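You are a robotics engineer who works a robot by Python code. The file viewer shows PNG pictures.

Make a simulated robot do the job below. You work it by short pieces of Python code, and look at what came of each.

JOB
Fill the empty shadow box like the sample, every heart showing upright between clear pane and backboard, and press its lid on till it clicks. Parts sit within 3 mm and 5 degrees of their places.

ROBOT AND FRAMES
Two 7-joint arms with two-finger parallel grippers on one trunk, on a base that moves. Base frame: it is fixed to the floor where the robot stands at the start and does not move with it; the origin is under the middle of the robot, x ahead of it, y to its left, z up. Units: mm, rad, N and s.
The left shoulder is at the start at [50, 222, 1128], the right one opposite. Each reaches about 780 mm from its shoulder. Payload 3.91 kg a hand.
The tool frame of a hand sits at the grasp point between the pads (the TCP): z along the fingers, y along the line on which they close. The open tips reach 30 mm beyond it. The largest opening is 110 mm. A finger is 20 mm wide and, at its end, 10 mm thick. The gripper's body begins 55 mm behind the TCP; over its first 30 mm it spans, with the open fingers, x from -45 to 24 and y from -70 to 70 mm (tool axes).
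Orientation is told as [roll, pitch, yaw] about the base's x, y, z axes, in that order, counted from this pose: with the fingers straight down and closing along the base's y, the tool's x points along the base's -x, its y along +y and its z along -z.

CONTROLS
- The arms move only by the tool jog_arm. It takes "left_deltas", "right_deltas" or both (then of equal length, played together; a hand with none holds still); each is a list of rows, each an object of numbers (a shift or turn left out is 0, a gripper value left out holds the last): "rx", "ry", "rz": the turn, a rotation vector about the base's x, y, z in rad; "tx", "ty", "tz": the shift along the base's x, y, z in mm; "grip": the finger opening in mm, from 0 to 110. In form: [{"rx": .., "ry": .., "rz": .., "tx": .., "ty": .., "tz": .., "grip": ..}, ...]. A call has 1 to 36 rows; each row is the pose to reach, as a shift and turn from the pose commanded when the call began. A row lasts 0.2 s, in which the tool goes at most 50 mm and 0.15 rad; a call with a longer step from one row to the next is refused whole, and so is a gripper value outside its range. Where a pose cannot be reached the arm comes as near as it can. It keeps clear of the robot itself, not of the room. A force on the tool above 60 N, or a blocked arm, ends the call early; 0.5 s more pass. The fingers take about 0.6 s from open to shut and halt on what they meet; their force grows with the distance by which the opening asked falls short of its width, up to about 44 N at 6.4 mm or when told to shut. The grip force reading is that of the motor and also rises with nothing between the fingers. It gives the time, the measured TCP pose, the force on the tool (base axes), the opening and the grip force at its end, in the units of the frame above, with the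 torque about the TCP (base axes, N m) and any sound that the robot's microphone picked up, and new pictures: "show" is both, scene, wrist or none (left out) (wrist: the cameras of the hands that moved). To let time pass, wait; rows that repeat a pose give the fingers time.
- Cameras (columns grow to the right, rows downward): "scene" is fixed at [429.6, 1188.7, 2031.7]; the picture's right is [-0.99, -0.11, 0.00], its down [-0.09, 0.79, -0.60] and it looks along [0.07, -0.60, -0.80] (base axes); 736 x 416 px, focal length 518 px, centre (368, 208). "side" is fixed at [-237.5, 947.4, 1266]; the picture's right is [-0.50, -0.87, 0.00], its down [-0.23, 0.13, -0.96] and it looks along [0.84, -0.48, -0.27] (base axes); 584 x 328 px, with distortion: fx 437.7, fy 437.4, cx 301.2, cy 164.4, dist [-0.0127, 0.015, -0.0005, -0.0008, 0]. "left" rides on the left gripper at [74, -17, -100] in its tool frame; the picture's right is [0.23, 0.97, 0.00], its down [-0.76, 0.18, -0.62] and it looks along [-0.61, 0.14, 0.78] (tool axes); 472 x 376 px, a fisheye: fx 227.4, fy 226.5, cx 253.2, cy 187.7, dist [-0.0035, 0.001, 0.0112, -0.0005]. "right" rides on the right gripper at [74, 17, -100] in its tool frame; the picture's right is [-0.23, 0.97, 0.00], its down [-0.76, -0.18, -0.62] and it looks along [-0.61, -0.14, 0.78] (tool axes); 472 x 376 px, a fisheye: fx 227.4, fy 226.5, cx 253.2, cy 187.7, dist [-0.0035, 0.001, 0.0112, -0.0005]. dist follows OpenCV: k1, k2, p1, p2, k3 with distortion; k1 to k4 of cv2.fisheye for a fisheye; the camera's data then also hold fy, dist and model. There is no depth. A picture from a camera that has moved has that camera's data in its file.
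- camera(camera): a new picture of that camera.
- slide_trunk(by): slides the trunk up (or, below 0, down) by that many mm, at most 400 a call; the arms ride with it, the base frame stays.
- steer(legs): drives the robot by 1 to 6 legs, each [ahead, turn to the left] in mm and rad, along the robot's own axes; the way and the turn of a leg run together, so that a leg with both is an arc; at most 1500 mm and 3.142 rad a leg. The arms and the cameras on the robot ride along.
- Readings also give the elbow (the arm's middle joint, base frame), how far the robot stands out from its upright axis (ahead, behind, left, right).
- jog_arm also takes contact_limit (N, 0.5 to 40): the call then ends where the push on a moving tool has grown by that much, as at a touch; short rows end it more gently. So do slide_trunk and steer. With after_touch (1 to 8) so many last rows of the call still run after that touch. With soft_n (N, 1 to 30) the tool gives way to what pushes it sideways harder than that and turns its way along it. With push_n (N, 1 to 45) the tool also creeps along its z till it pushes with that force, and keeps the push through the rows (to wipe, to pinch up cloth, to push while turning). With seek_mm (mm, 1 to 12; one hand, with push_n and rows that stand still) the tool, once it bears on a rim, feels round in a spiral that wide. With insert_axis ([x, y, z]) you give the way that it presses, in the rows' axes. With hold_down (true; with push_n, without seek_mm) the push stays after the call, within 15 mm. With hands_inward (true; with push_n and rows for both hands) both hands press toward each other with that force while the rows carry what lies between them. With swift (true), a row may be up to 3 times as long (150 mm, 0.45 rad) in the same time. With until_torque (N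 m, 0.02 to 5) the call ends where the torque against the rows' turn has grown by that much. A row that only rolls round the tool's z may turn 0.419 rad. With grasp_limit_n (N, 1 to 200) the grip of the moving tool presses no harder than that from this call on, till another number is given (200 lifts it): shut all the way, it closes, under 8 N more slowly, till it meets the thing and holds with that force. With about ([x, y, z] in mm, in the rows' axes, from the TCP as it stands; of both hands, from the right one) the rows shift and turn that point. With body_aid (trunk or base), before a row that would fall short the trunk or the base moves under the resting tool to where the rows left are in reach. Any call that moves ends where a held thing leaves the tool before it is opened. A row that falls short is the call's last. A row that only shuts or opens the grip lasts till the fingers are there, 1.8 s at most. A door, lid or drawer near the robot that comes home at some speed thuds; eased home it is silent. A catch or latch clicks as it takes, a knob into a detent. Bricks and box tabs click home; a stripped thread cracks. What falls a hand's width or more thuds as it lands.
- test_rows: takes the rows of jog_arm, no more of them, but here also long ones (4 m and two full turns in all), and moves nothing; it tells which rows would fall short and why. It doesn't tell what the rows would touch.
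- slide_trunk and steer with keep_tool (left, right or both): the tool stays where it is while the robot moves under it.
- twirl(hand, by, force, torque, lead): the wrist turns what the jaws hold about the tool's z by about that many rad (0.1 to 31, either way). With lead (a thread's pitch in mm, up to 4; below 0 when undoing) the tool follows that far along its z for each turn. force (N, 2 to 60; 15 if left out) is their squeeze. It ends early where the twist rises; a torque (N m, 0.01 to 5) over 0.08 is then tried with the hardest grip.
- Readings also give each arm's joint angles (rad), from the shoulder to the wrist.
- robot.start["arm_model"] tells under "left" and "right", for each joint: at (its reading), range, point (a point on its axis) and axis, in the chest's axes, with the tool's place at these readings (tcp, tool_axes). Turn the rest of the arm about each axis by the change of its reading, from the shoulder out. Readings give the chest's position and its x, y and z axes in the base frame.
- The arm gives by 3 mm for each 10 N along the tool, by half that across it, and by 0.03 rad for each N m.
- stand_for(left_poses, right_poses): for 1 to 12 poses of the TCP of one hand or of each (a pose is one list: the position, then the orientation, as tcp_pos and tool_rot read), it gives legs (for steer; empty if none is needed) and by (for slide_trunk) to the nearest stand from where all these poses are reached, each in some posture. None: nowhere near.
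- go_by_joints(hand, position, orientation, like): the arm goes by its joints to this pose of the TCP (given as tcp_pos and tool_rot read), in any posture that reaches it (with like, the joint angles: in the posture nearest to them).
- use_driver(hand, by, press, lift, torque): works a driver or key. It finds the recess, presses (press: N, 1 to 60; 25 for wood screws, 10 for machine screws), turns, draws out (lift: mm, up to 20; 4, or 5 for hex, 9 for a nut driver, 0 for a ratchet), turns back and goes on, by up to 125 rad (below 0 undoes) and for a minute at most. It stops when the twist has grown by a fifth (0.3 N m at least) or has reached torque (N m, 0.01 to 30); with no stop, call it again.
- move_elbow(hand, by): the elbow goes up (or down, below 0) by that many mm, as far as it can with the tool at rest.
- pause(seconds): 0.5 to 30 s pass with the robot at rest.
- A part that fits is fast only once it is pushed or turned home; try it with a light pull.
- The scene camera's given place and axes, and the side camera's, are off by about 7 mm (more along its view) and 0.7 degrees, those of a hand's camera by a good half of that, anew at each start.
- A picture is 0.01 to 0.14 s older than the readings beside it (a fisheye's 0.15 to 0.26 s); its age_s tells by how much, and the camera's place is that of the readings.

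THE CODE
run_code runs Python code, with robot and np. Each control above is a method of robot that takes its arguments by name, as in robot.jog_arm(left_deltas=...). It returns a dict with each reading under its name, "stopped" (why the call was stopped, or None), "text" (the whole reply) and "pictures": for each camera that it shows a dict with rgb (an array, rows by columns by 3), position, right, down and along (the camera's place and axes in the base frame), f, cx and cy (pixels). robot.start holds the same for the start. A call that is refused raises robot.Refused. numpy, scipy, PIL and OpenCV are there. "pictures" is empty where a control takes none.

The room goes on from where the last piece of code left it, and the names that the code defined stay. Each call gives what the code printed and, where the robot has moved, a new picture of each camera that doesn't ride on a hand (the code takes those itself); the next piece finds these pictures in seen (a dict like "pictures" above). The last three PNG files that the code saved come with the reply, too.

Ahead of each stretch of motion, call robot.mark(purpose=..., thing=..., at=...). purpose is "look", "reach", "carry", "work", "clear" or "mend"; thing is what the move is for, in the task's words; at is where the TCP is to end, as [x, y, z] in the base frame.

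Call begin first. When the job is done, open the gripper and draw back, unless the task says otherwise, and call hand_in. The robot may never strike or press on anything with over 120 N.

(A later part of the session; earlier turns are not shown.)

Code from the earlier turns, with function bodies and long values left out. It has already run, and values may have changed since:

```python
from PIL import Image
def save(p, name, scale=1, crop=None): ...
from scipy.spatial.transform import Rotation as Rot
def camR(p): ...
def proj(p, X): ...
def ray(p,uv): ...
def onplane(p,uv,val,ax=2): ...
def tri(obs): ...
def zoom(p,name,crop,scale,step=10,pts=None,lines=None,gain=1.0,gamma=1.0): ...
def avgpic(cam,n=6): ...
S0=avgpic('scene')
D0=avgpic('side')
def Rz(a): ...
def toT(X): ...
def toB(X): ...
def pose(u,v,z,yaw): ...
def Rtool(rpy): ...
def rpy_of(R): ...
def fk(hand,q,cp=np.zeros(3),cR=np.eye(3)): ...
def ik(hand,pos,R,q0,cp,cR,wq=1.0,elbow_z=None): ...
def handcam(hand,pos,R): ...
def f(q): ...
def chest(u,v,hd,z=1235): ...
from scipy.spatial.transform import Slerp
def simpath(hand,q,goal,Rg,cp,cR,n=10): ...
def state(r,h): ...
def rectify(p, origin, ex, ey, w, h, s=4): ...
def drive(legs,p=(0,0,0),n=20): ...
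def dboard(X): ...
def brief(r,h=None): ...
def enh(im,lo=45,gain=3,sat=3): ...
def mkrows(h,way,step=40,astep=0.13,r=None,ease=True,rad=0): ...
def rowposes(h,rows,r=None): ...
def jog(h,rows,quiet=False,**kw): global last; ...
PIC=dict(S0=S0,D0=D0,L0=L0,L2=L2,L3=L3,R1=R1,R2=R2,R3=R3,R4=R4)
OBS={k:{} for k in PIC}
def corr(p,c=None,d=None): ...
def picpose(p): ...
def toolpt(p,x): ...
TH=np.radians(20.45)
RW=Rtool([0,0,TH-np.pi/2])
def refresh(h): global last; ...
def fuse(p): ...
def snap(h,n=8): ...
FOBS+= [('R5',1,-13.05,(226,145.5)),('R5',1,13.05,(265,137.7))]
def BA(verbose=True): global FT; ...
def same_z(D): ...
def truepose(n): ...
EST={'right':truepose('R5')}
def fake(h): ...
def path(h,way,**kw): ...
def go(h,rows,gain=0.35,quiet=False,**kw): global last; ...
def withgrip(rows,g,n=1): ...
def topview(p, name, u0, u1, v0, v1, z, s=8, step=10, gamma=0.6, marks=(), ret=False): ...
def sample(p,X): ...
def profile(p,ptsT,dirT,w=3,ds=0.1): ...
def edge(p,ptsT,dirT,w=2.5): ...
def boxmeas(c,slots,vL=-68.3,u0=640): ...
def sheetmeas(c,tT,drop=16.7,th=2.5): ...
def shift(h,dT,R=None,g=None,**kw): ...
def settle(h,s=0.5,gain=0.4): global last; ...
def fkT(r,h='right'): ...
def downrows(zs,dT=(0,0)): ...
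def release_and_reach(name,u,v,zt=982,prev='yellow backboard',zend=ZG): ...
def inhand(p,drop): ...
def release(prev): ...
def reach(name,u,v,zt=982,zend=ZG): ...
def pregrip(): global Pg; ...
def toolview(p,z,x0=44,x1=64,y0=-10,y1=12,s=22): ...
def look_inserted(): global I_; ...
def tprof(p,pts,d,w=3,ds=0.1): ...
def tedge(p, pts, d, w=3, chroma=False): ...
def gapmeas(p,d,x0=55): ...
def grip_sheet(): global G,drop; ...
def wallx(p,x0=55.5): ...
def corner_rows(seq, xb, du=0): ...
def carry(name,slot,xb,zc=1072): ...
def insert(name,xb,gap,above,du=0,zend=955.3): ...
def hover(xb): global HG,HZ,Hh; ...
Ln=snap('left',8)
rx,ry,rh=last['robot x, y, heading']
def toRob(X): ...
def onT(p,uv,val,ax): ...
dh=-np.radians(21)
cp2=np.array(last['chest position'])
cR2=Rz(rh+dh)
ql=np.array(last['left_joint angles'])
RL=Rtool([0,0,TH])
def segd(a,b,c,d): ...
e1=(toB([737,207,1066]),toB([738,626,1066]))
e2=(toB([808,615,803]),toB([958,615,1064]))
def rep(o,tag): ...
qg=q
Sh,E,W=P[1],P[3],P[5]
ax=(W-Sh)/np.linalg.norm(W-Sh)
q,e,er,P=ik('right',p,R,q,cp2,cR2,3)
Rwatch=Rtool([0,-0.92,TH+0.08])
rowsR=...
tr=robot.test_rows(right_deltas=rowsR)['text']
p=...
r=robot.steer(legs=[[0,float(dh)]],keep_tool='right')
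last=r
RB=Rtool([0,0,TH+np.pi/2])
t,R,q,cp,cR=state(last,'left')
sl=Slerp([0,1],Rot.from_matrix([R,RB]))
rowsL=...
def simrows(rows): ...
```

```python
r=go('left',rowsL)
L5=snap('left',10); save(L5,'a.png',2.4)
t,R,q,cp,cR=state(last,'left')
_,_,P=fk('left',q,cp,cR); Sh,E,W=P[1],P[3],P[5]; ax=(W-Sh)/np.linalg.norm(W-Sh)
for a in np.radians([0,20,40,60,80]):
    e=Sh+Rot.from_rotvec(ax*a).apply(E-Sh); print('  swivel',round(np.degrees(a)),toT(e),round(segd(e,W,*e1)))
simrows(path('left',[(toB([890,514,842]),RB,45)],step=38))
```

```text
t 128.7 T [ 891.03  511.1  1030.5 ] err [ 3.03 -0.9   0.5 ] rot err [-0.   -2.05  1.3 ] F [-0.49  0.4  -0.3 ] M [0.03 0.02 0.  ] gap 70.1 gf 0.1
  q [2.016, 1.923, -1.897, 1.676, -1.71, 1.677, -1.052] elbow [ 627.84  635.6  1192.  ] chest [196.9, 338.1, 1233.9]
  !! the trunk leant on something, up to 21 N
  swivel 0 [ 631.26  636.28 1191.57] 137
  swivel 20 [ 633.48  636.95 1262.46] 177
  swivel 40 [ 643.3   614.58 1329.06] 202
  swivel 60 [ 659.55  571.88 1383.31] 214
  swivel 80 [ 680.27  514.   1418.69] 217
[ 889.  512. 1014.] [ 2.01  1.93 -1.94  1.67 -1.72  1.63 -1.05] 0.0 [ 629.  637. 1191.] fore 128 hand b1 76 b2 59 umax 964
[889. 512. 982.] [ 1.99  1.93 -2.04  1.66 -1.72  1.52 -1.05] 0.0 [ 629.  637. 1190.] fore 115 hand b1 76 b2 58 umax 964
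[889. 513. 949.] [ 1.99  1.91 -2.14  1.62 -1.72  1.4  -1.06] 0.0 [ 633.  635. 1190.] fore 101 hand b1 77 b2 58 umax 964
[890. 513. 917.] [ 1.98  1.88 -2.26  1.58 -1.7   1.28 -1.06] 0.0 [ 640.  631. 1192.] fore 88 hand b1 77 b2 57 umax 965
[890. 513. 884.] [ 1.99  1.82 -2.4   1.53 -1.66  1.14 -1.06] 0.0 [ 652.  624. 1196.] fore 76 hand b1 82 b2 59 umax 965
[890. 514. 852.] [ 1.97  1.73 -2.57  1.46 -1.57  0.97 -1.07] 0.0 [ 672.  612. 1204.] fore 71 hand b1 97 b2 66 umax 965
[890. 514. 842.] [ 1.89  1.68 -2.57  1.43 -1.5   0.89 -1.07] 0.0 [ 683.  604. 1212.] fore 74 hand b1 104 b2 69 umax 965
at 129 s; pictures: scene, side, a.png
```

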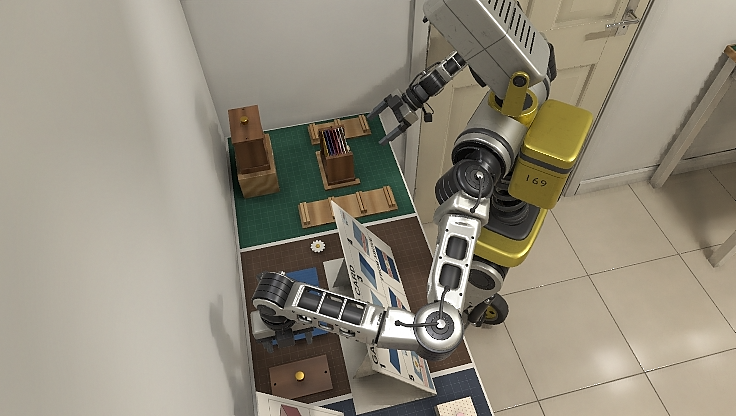

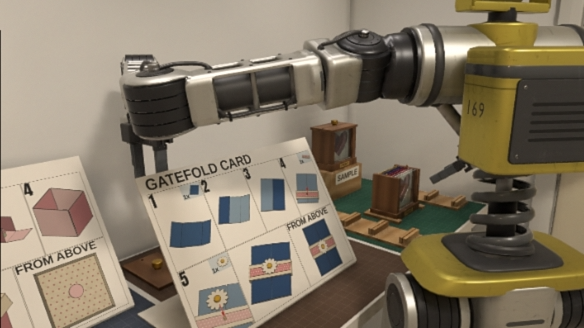

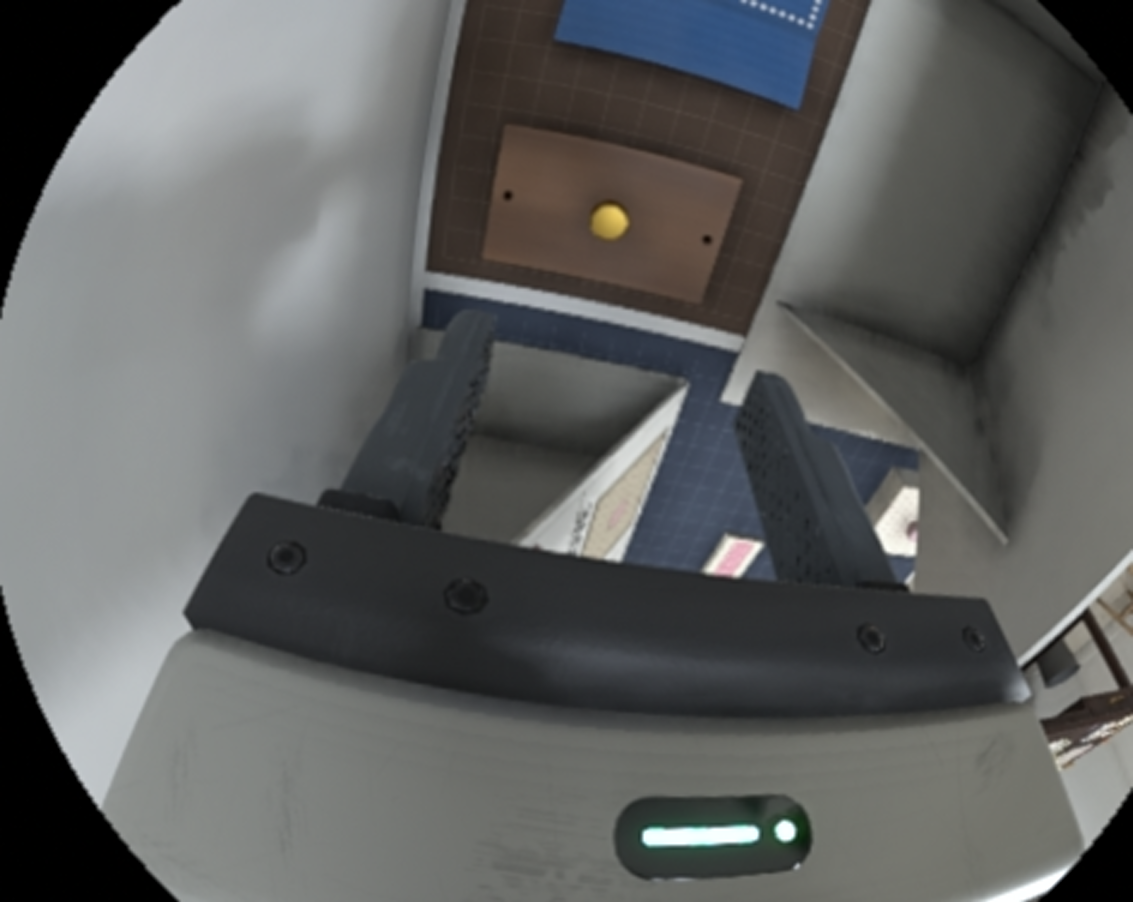

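```python
r=settle('left'); print(r['text'])
L5=snap('left',10)
Sn=avgpic('scene',6); Sn['hand']='scene'; Dn=avgpic('side',6); Dn['hand']='side'
ln=[[toB([u,200,801]),toB([u,560,801])] for u in (474,454)]
zoom(corr(Sn),'a.png',(410,200,560,350),6,gamma=0.7,step=0,lines=ln)
zoom(corr(Dn),'b.png',(320,220,500,328),6,gamma=0.7,step=0,lines=ln)
```

```text
settled [ 888.91  511.14 1031.4 ] F [-0.04  0.76  0.1 ] q [2.014, 1.923, -1.895, 1.679, -1.71, 1.679, -1.051] [197.0, 338.2, 1233.9]
time_s: 129.2
left_tcp_pos: [654.3, 789.5, 1031.4]
left_tool_rot: [-0.003, -0.002, 1.927]
left_ft_force: [-0.3, 0.7, 0.1]
left_mean force: [0.25, -0.1, -0.2]
left_wrist_torque: [-0.01, 0.01, -0.03]
left_finger_gap: 70.1
left_gripper_force: 0.0
left_joint angles: [2.014, 1.923, -1.895, 1.679, -1.71, 1.679, -1.051]
left_elbow: [369.1, 817.3, 1190.7]
right_tcp_pos: [535.3, 62.7, 949.8]
right_tool_rot: [0.007, -0.914, 0.426]
right_ft_force: [-0.3, 0.2, 0.1]
right_mean force: [0.09, -0.11, -0.57]
right_wrist_torque: [0.01, -0.01, 0.0]
right_finger_gap: 106.1
right_gripper_force: 0.0
right_joint angles: [1.194, 1.073, -1.787, 2.14, 0.403, -0.429, 0.871]
right_elbow: [198.9, -176.9, 1169.0]
trunk travel left (down, up): [-476.0, 6.0]
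robot x, y, heading: [195.4, 335.1, -0.396]
stands out: [485.0, 293.0, 648.0, 538.0]
chest position: [197.0, 338.2, 1233.9]
chest axes: [[0.924, -0.3824, 0.0], [0.3824, 0.924, 0.0], [0.0, 0.0, 1.0]]
stops so far: 1
at 129 s; pictures: scene, side, a.png, b.png
```

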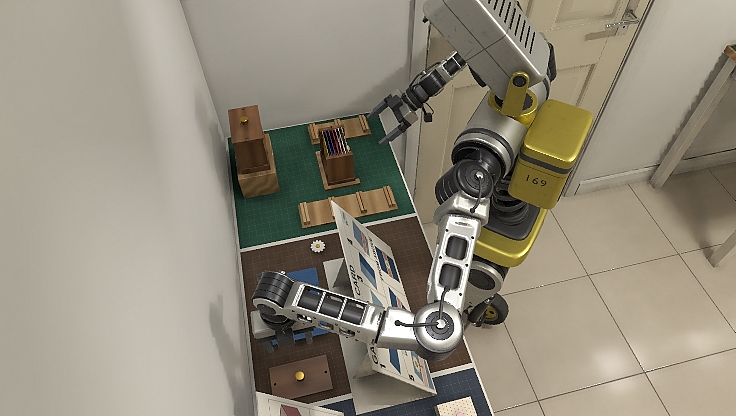

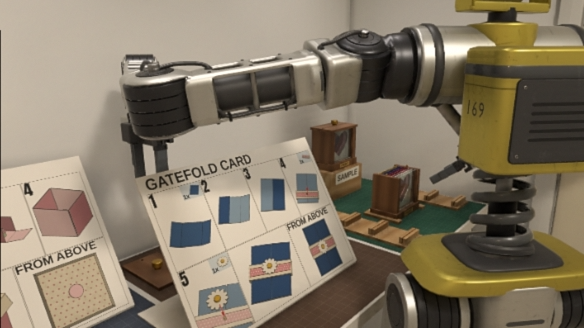

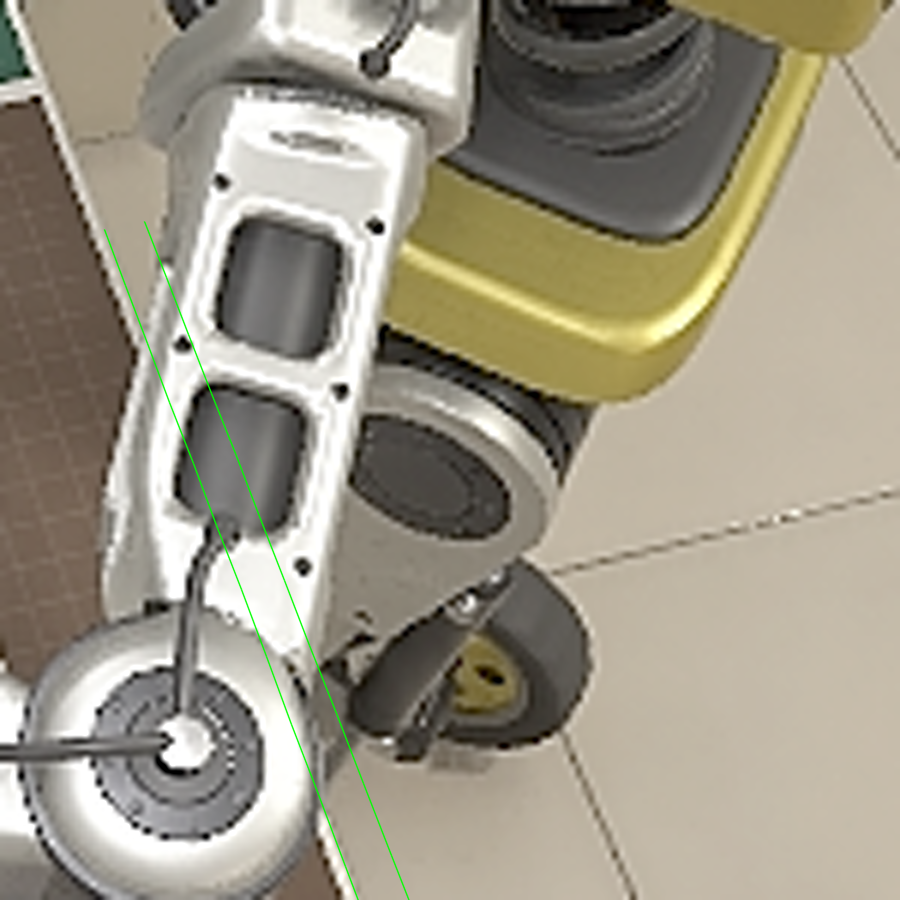

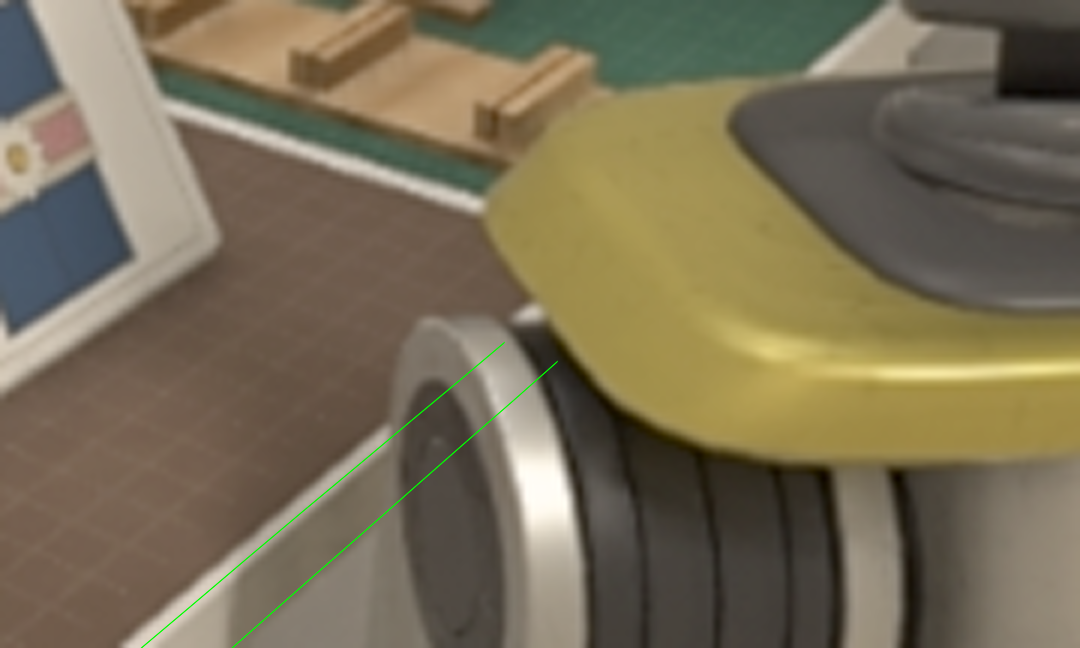

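```python
robot.mark(purpose='mend',thing='base, away from the table edge',at=[float(x) for x in EST['left'][0]])
r=robot.steer(legs=[[-18,0]],keep_tool='both'); last=r; brief(r)
if not r['stopped']:
    robot.mark(purpose='reach',thing='lid',at=[float(x) for x in toB([890,514,842])])
    r=robot.move_elbow(hand='left',by=120); last=r; brief(r,'left')
for h in ('left','right'): EST[h]=(np.array(r[h+'_tcp_pos']),Rtool(r[h+'_tool_rot']))
rows=path('left',[(toB([890,514,842]),RB,45)],step=38); simrows(rows); print(robot.test_rows(left_deltas=rows)['text'])
zoom(corr(L5),'a.png',(170,40,340,190),7,gamma=0.6,pts=[toB([829,513.7,808.5]),toB([951,513.7,808.5]),toB([890,514,826.8])]+[toolpt(L5,[sx*9.6,y,28.7]) for sx in(1,-1) for y in(35.5,-35.5)])
```

```text
time_s: 130.3
left_tcp_pos: [657.3, 788.3, 1031.4]
left_tool_rot: [-0.003, -0.002, 1.927]
left_ft_force: [-0.1, -0.6, 0.0]
left_wrist_torque: [-0.01, 0.03, 0.0]
left_finger_gap: 70.1
left_gripper_force: 0.1
left_joint angles: [2.053, 1.866, -1.948, 1.634, -1.702, 1.665, -1.033]
left_elbow: [372.1, 819.5, 1198.0]
right_tcp_pos: [536.9, 61.4, 950.0]
right_tool_rot: [0.007, -0.914, 0.426]
right_ft_force: [0.3, 0.0, 0.5]
right_wrist_torque: [-0.01, 0.02, -0.01]
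right_finger_gap: 106.1
right_gripper_force: 0.1
right_joint angles: [1.237, 1.038, -1.81, 2.075, 0.471, -0.396, 0.833]
right_elbow: [194.0, -168.1, 1173.4]
trunk travel left (down, up): [-477.0, 6.0]
robot x, y, heading: [181.3, 346.1, -0.389]
chest position: [181.1, 343.8, 1235.7]
stops so far: 1
left T tcp [ 891.3   508.97 1031.4 ] elbow [ 634.97  637.85 1198.  ]
right T tcp [ 524.52 -130.06  950.  ] elbow [ 123.04 -225.29 1173.4 ]
time_s: 132.8
left_tcp_pos: [657.0, 788.3, 1031.4]
left_tool_rot: [-0.002, -0.002, 1.927]
left_ft_force: [-0.2, -0.6, -0.1]
left_wrist_torque: [-0.04, -0.03, -0.02]
left_finger_gap: 70.1
left_gripper_force: 0.0
left_joint angles: [0.583, 1.929, -0.967, 1.634, -1.279, 1.215, -1.07]
left_elbow: [383.4, 805.6, 1315.7]
trunk travel left (down, up): [-477.0, 6.0]
robot x, y, heading: [181.3, 346.2, -0.389]
chest position: [181.0, 344.3, 1236.5]
stops so far: 1
left T tcp [ 891.02  509.07 1031.4 ] elbow [ 640.71  620.87 1315.7 ]
[ 891.  509. 1015.] [ 0.57  1.91 -1.    1.63 -1.29  1.17 -1.06] 0.0 [ 647.  622. 1312.] fore 189 hand b1 78 b2 61 umax 966
[891. 510. 982.] [ 0.55  1.86 -1.05  1.61 -1.31  1.09 -1.06] 0.0 [ 656.  619. 1300.] fore 166 hand b1 78 b2 60 umax 966
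[891. 511. 950.] [ 0.52  1.81 -1.1   1.58 -1.34  1.02 -1.06] 0.0 [ 665.  615. 1286.] fore 145 hand b1 78 b2 59 umax 966
[890. 512. 917.] [ 0.5   1.74 -1.13  1.53 -1.36  0.95 -1.06] 0.0 [ 673.  611. 1270.] fore 124 hand b1 78 b2 58 umax 965
[890. 513. 884.] [ 0.47  1.68 -1.17  1.48 -1.37  0.89 -1.07] 0.0 [ 682.  605. 1252.] fore 105 hand b1 82 b2 60 umax 965
[890. 514. 852.] [ 0.44  1.6  -1.19  1.41 -1.39  0.84 -1.08] 0.0 [ 689.  599. 1231.] fore 87 hand b1 97 b2 66 umax 965
[890. 514. 842.] [ 0.44  1.58 -1.2   1.38 -1.39  0.83 -1.09] 0.0 [ 691.  597. 1224.] fore 81 hand b1 104 b2 69 umax 965
every row is in reach
at 133 s; pictures: scene, side, a.png
```

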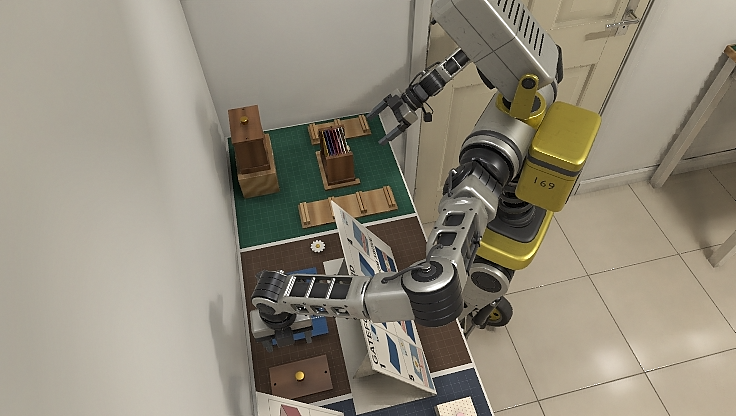

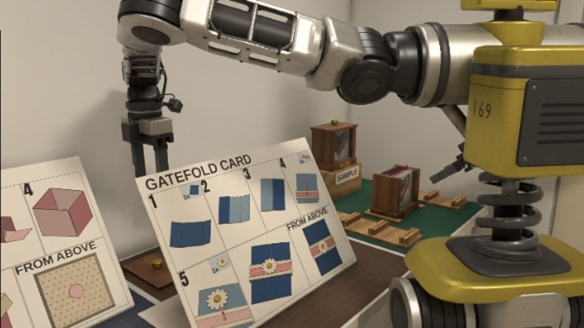

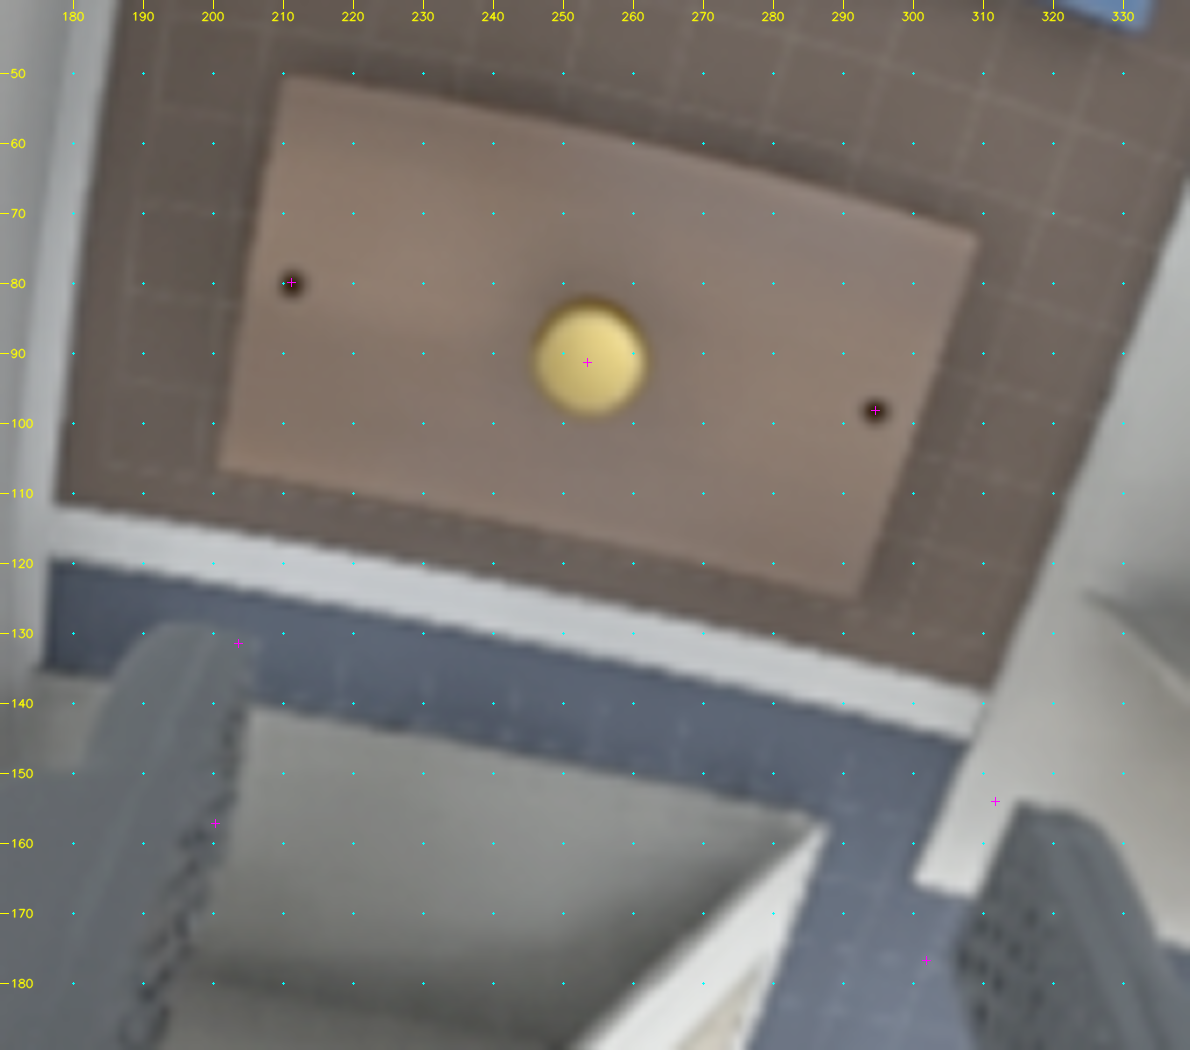

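```python
PIC['L5']=L5; OBS['L5']=dict(lidholeB=(211.4,80),lidholeF=(294.6,98.2),lidknob=(254,91),lidcornerFL=(292,125.2),lidcornerFR=(309.7,73),lidcornerBR=(209.7,50),lidcornerBL=(200.7,106.4))
OBS['S0'].update(lidholeF=(325.4,371.4),lidcornerFR=(325.5,354),lidcornerBR=(268.3,367.5))
PIC['Ln']=Ln; OBS['Ln']=dict(boardTR=(218,163),boardTL=(454,141),crFL=(129.3,85),crBL=(142,121.5),matcorner=(169,16.7),daisy=(216,127.3))
FOBS+=[('L5',1,-35.05,(206.5,131)),('L5',1,35.05,(314.8,153.7)),('L5',-1,35.05,(305.5,176)),('L0',1,-55.1,(175,126.5)),('Ln',1,55.1,(342.5,160.5)),('Ln',-1,55.1,(330,181))]
XP,DP=BA()
for k in XP:
    if k.startswith('lid'): print(k,toT(XP[k]))
kc=toT((XP['lidholeB']+XP['lidholeF'])/2)
rows=path('left',[(toB([kc[0],kc[1],888]),RB,45)],step=32)
r=go('left',rows); settle('left')
L6=snap('left',10)
simrows(path('left',[(toB([kc[0],kc[1],841]),RB,45)],step=20))
zoom(corr(L6),'a.png',(140,20,380,200),5,gamma=0.6,pts=[XP[k] for k in XP if k.startswith('lid')]+[toolpt(L6,[sx*9.6,y*(last['left_finger_gap']/2+0.5),28.7]) for sx in(1,-1) for y in(1,-1)])
```

```text
S0 rms 0.28 [] None
D0 rms 0.24 [] None
L0 rms 0.26 [] [-0.25  0.23 -0.04 -0.77 -0.43 -0.68]
L2 rms 0.46 [] [-0.07  0.06  0.14  0.79  0.21 -0.63]
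R1 rms 0.36 [] [-0.63  0.45  0.11 -1.52  0.45 -0.84]
R2 rms 0.37 [] [-0.07 -0.62 -0.22  1.08 -0.58  1.25]
R4 rms 0.25 [] [ 1.    0.3  -0.03 -0.87  1.49 -5.27]
R5 rms 0.18 [] [ 0.   -0.34 -0.05  1.1  -0.89  1.23]
L5 rms 0.11 [] [-0.11 -0.27  0.08  0.68 -0.31 -0.5 ]
Ln rms 0.32 [] [ 0.22  0.13 -0.01 -0.37  0.72  0.02]
finger R3 1 -54.95 [ 0.17 -0.19]
finger R3 -1 -54.95 [-0.14 -0.24]
finger R1 1 54.95 [-0.13  0.2 ]
finger R4 1 -30.6 [ 0.   -0.52]
finger R4 1 30.6 [-0.55  0.55]
finger R5 1 -13.05 [-0.27  0.39]
finger R5 1 13.05 [ 0.53 -0.16]
finger L5 1 -35.05 [-0.1  -0.03]
finger L5 1 35.05 [0.31 0.17]
finger L5 -1 35.05 [-0.21  0.17]
finger L0 1 -55.1 [ 0.18 -0.69]
finger Ln 1 55.1 [-1.57 -0.05]
finger Ln -1 55.1 [0.16 0.46]
{'left': array([-4.38, -0.01,  2.8 ,  4.4 , -3.23, -1.04]), 'right': array([ 2.83,  1.71, -5.56,  5.68, -0.43,  0.78]), 'scene': array([-4.85,  2.57, -5.27, -2.53, 11.77,  1.05]), 'side': array([ 0.58, -2.94,  6.43, -2.78,  0.68, -2.26])} [-0.65 -1.74  0.48]
lidcornerBR [961.02 471.88 809.83]
lidcornerFL [820.41 556.67 809.54]
lidcornerFR [820.68 471.82 809.5 ]
lidholeB [951.49 514.7  808.8 ]
lidholeF [829.82 514.43 809.31]
lidknob [890.4  514.37 827.02]
t 134.8 T [889.04 515.78 888.7 ] err [-1.62  1.22  0.7 ] rot err [ 0.02  4.97 -0.7 ] F [ 0.44 -1.12  0.4 ] M [-0.03 -0.01  0.01] gap 43.9 gf 0.1
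  q [0.466, 1.688, -1.161, 1.477, -1.356, 0.902, -1.082] elbow [ 680.8   606.46 1252.9 ] chest [181.0, 344.3, 1236.4]
settled [889.19 515.62 888.9 ] F [-0.57 -0.11  0.  ] q [0.468, 1.688, -1.161, 1.477, -1.358, 0.902, -1.082] [181.0, 344.4, 1236.4]
[890. 515. 880.] [ 0.46  1.67 -1.17  1.46 -1.37  0.89 -1.08] 0.0 [ 683.  605. 1249.] fore 103 hand b1 83 b2 59 umax 965
[890. 515. 863.] [ 0.45  1.63 -1.18  1.43 -1.38  0.86 -1.08] 0.0 [ 687.  601. 1238.] fore 93 hand b1 91 b2 62 umax 965
[891. 515. 846.] [ 0.44  1.59 -1.19  1.39 -1.38  0.84 -1.09] 0.0 [ 690.  597. 1227.] fore 84 hand b1 101 b2 67 umax 966
[891. 515. 841.] [ 0.43  1.57 -1.2   1.38 -1.39  0.83 -1.09] 0.0 [ 691.  596. 1223.] fore 81 hand b1 105 b2 68 umax 966
at 135 s; pictures: scene, side, a.png
```

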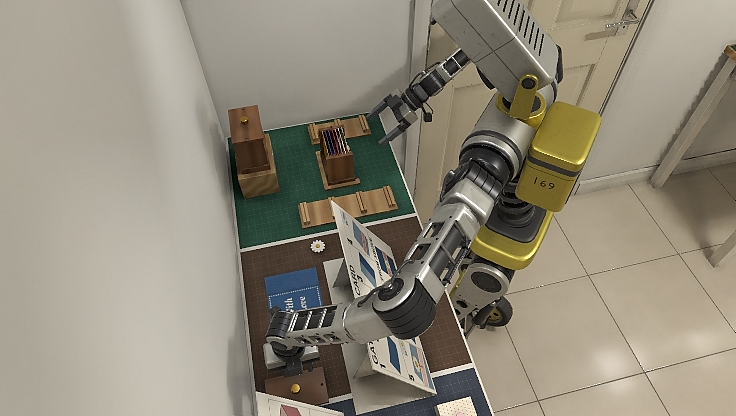

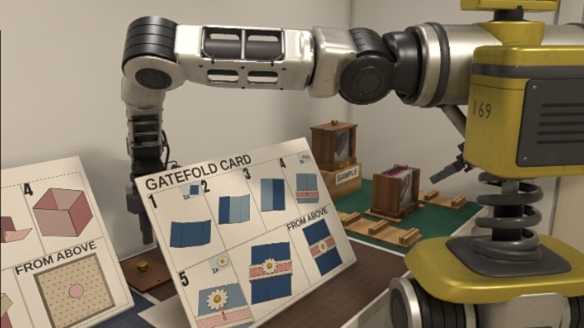

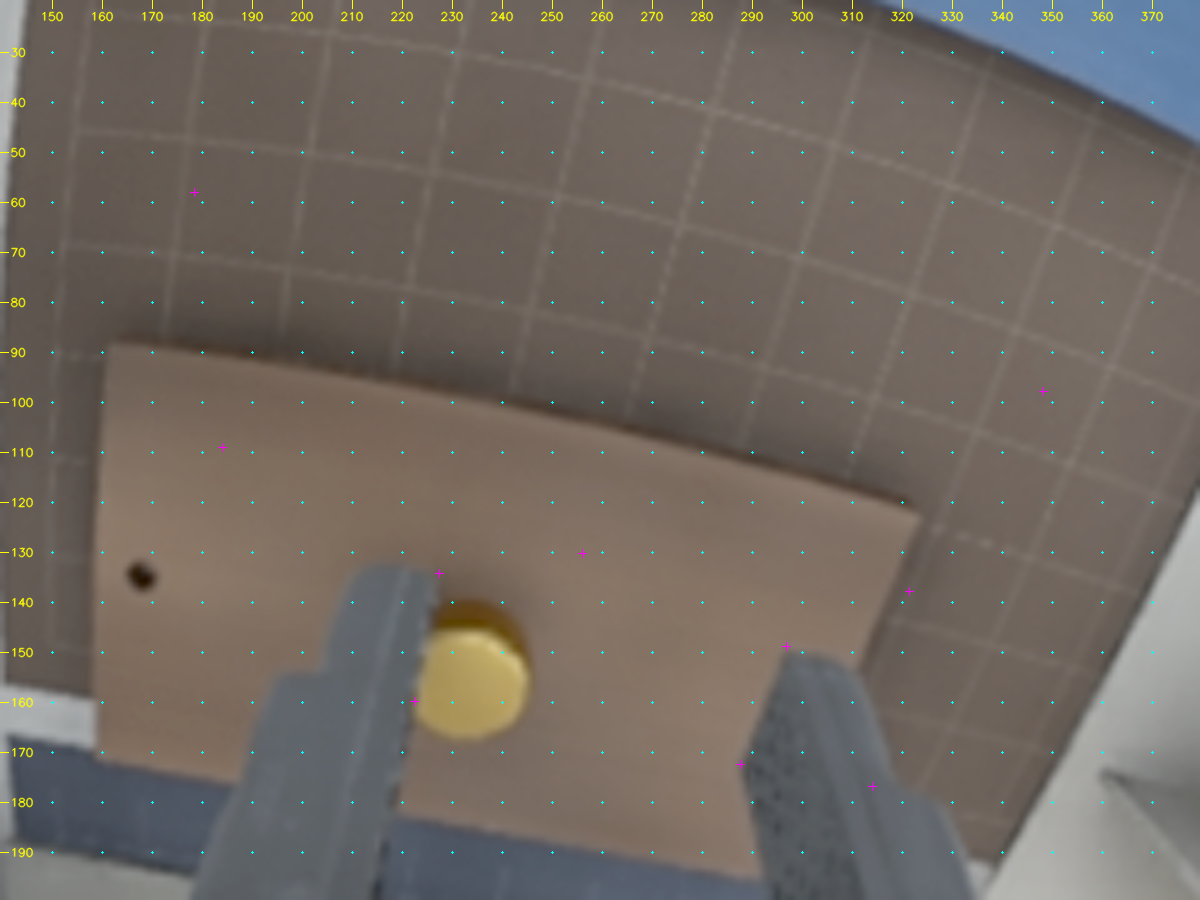

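```python
S6=avgpic('scene',6); S6['hand']='scene'; D6=avgpic('side',6); D6['hand']='side'
c=corr(L6)
for k,uv,z in [('holeB',(168,134.8),809.2),('BR',(161.3,88.2),809.2),('FR',(324,122.3),809.2),('BL',(158.7,171.5),809.2),('knob',(233.3,156),827)]: print(k,toT(onplane(c,uv,z)))
Image.fromarray(np.hstack([topview(p,'',800,1000,470,640,809.2,4,10,ret=True) for p in (c,corr(S6))])).save('a.png')
d1=np.abs(S6['rgb'].astype(int)-S0['rgb']).clip(0,85)*3; d2=np.abs(D6['rgb'].astype(int)-D0['rgb']).clip(0,85)*3
save(np.hstack([d1[88:416,200:500],d2[:,:500]]).astype(np.uint8),'b.png',2)
save(L6,'c.png',2)
```

```text
holeB [964.31 541.49 809.2 ]
BR [972.93 498.82 809.2 ]
FR [833.11 499.71 809.2 ]
BL [973.53 584.61 809.2 ]
knob [903.06 541.05 827.  ]
at 135 s; pictures: a.png, b.png, c.png
```

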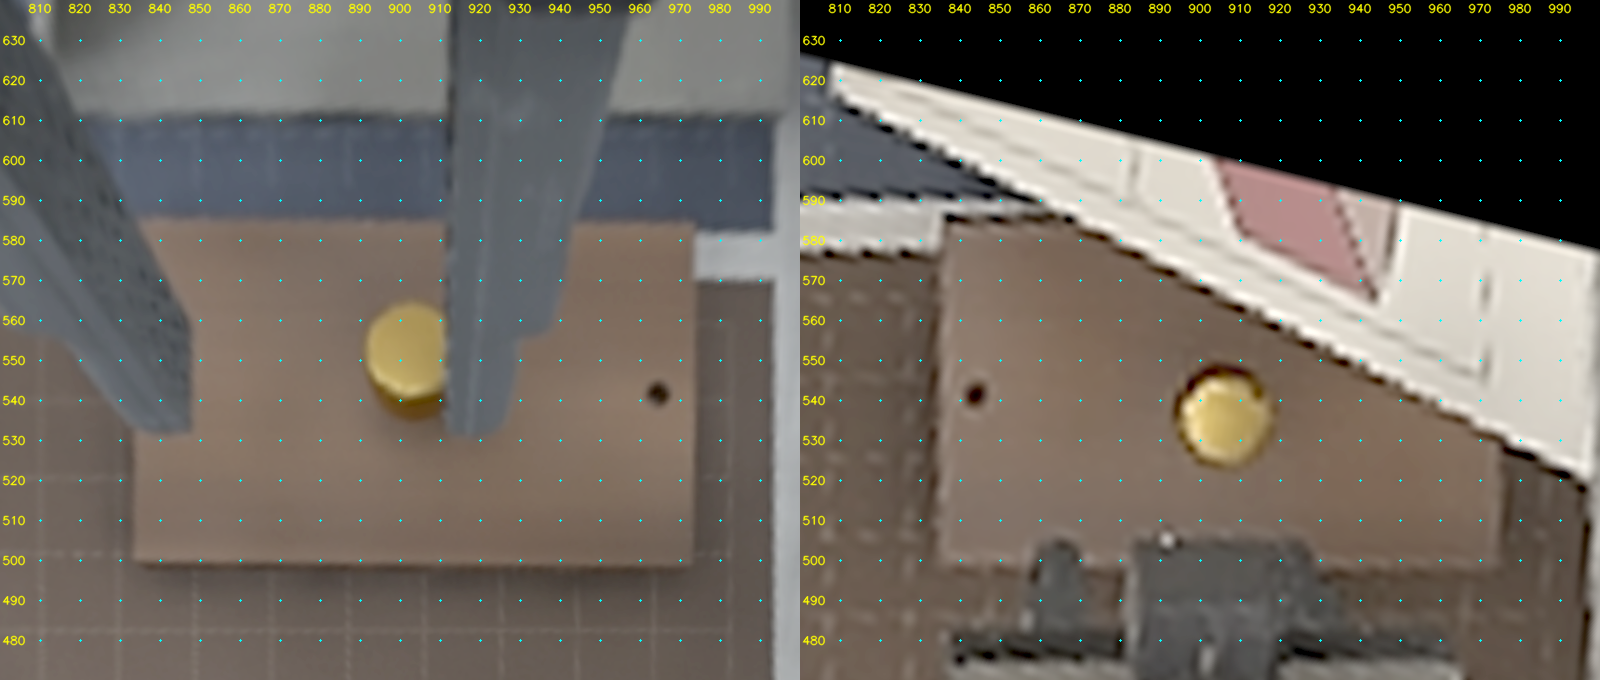

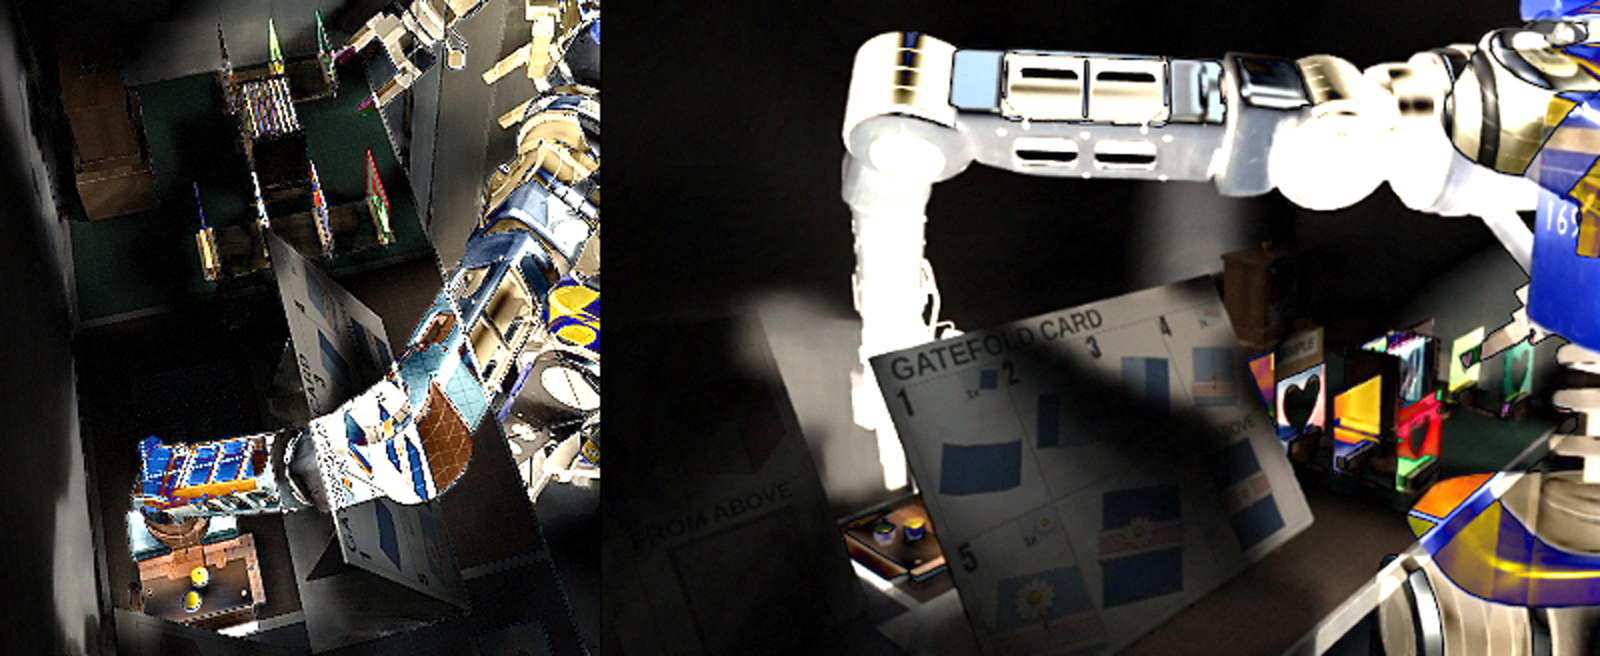

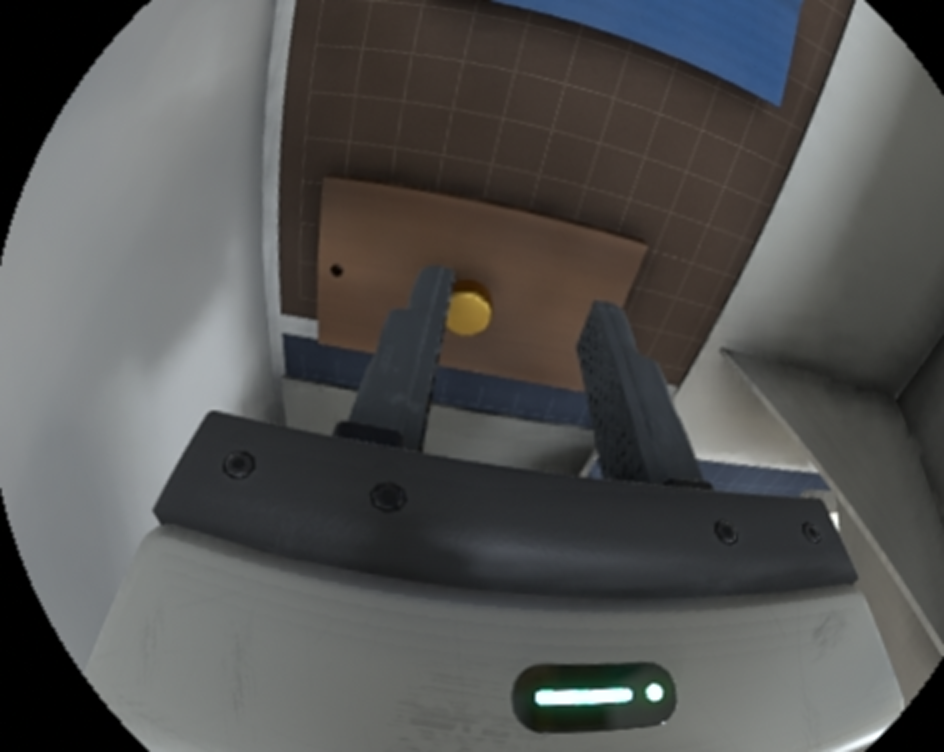

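```python
t6,R6l=picpose(L6); print(toT(t6),rpy_of(R6l),toT(EST['left'][0]),rpy_of(EST['left'][1]),TH+np.pi/2)
off=toT(EST['left'][0]-t6)
RBg=Rtool([0,0,TH+np.pi/2-0.004])
gT=np.array([903.3,541.8,841.8])+off*[1,1,0]
rows=path('left',[(toB([gT[0],gT[1],866]),RBg,45),(toB(gT),None,None)],step=14,rad=6)
simrows(rows); print(robot.test_rows(left_deltas=rows)['text'])
t,R,q,cp,cR=state(last,'left'); o=simpath('left',q,toB(gT),RBg,cp,cR); P=o[-1][3]
print([toT(x) for x in P[3:]],segd(P[3],P[5],*e2),segd(P[5],toB(gT),*e2))
A=np.linspace(P[4],P[5],11); print([round(segd(a,a,*e1)) for a in A], segd(P[3],P[4],*e1))
_,_,Pn=fk('left',q,cp,cR)
zoom(corr(D6),'a.png',(90,0,260,200),5,gamma=0.7,step=20,lines=[Pn[3:7]],pts=[Pn[k]+s*50*D6['right'] for k in (3,4,5) for s in (1,-1)])
zoom(corr(S6),'b.png',(240,240,460,416),5,gamma=0.7,step=20,lines=[Pn[3:7]],pts=[Pn[k]+s*50*S6['down'] for k in (3,4,5) for s in (1,-1)])
```

```text
[888.7  515.58 889.6 ] [0.01 0.   1.93] [889.73 515.24 888.51] [0.   0.   1.93] 1.927716158827737
[892. 520. 885.] [ 0.46  1.68 -1.17  1.45 -1.35  0.89 -1.1 ] 0.0 [ 682.  606. 1252.] fore 106 hand b1 84 b2 54 umax 967
[897. 529. 877.] [ 0.46  1.66 -1.18  1.4  -1.32  0.88 -1.15] 0.0 [ 684.  604. 1246.] fore 103 hand b1 91 b2 50 umax 972
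[902. 538. 869.] [ 0.45  1.63 -1.19  1.34 -1.3   0.88 -1.2 ] 0.0 [ 686.  602. 1239.] fore 100 hand b1 99 b2 49 umax 977
[904. 541. 859.] [ 0.45  1.6  -1.2   1.3  -1.29  0.86 -1.23] 0.0 [ 689.  599. 1231.] fore 94 hand b1 105 b2 46 umax 980
[904. 541. 846.] [ 0.44  1.57 -1.21  1.27 -1.29  0.85 -1.24] 0.0 [ 691.  596. 1223.] fore 87 hand b1 112 b2 41 umax 980
[904. 541. 842.] [ 0.44  1.56 -1.21  1.26 -1.29  0.84 -1.24] 0.0 [ 692.  595. 1220.] fore 85 hand b1 115 b2 40 umax 980
every row is in reach
[array([ 691.89,  595.27, 1219.78]), array([ 766.5 ,  589.55, 1162.41]), array([ 904.27,  541.36, 1031.8 ]), array([904.26, 541.44, 976.8 ])] 79.73580184669764 73.64376354344208
[101, 94, 90, 90, 95, 102, 113, 125, 139, 154, 170] 100.56092218136664
at 135 s; pictures: scene, side, a.png, b.png
```

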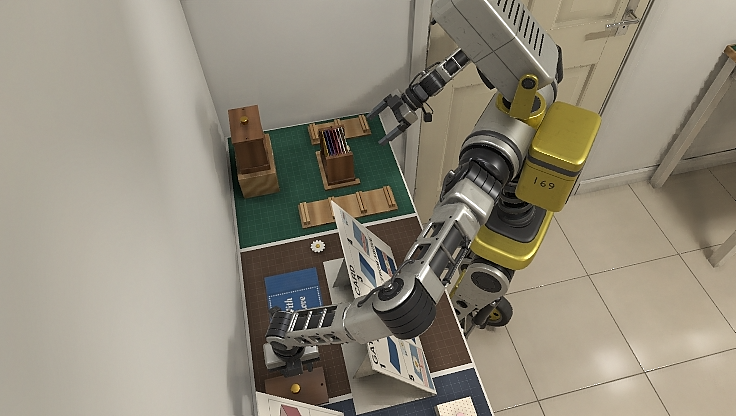

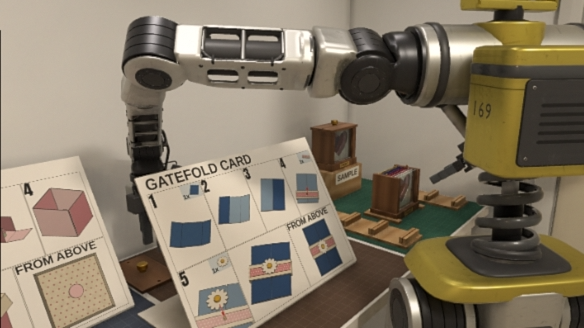

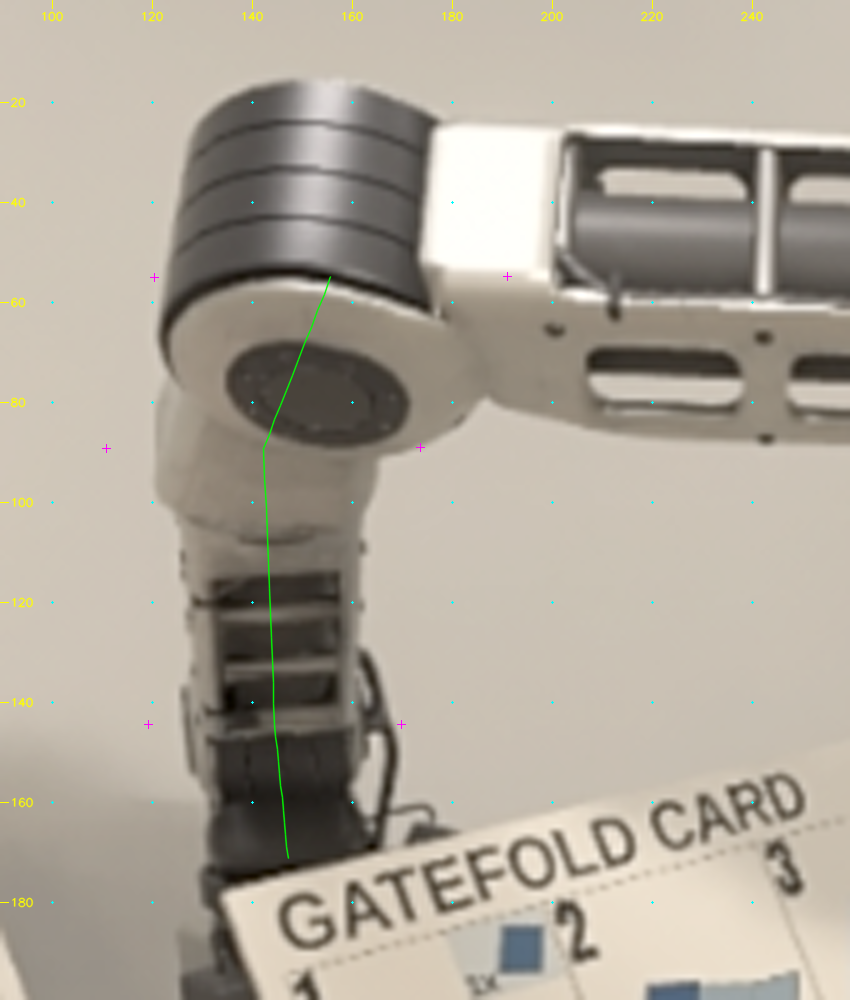

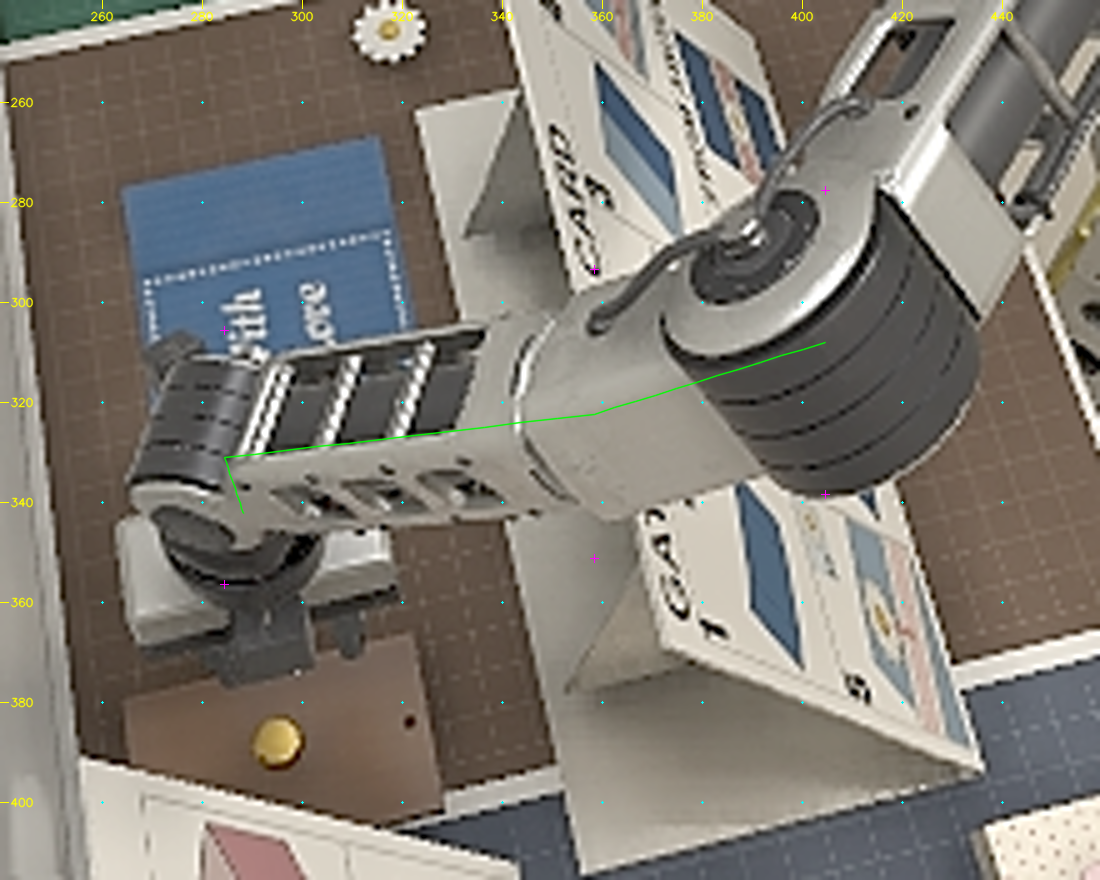

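```python
robot.mark(purpose='reach',thing='lid',at=[float(x) for x in toB(gT)])
gT=np.array([903.8,541.6,841.8])
rows=path('left',[(toB([gT[0],gT[1],868]),RBg,45),(toB(gT),None,None)],step=12,rad=6)
r=go('left',rows,contact_limit=5)
L7=snap('left',10); c=corr(L7); t7l=toT(picpose(L7)[0]); print(t7l)
Image.fromarray(np.hstack([topview(c,'',820,990,485,600,809.2,5,10,marks=[t7l],ret=True),topview(c,'',865,942,503,579.7,827,7.5,10,marks=[t7l],ret=True)[:575]])).save('a.png')
```

```text
t 138.2 T [904.51 542.67 841.3 ] err [ 0.71  1.07 -0.5 ] rot err [-3.98 -3.03  3.33] F [ 0.08 -0.35  0.2 ] M [0.02 0.02 0.02] gap 43.9 gf 0.0
  q [0.428, 1.562, -1.204, 1.26, -1.285, 0.834, -1.239] elbow [ 691.43  594.06 1220.4 ] chest [181.0, 344.4, 1236.4]
[903.8  542.88 841.44]
at 138 s; pictures: scene, side, a.png
```

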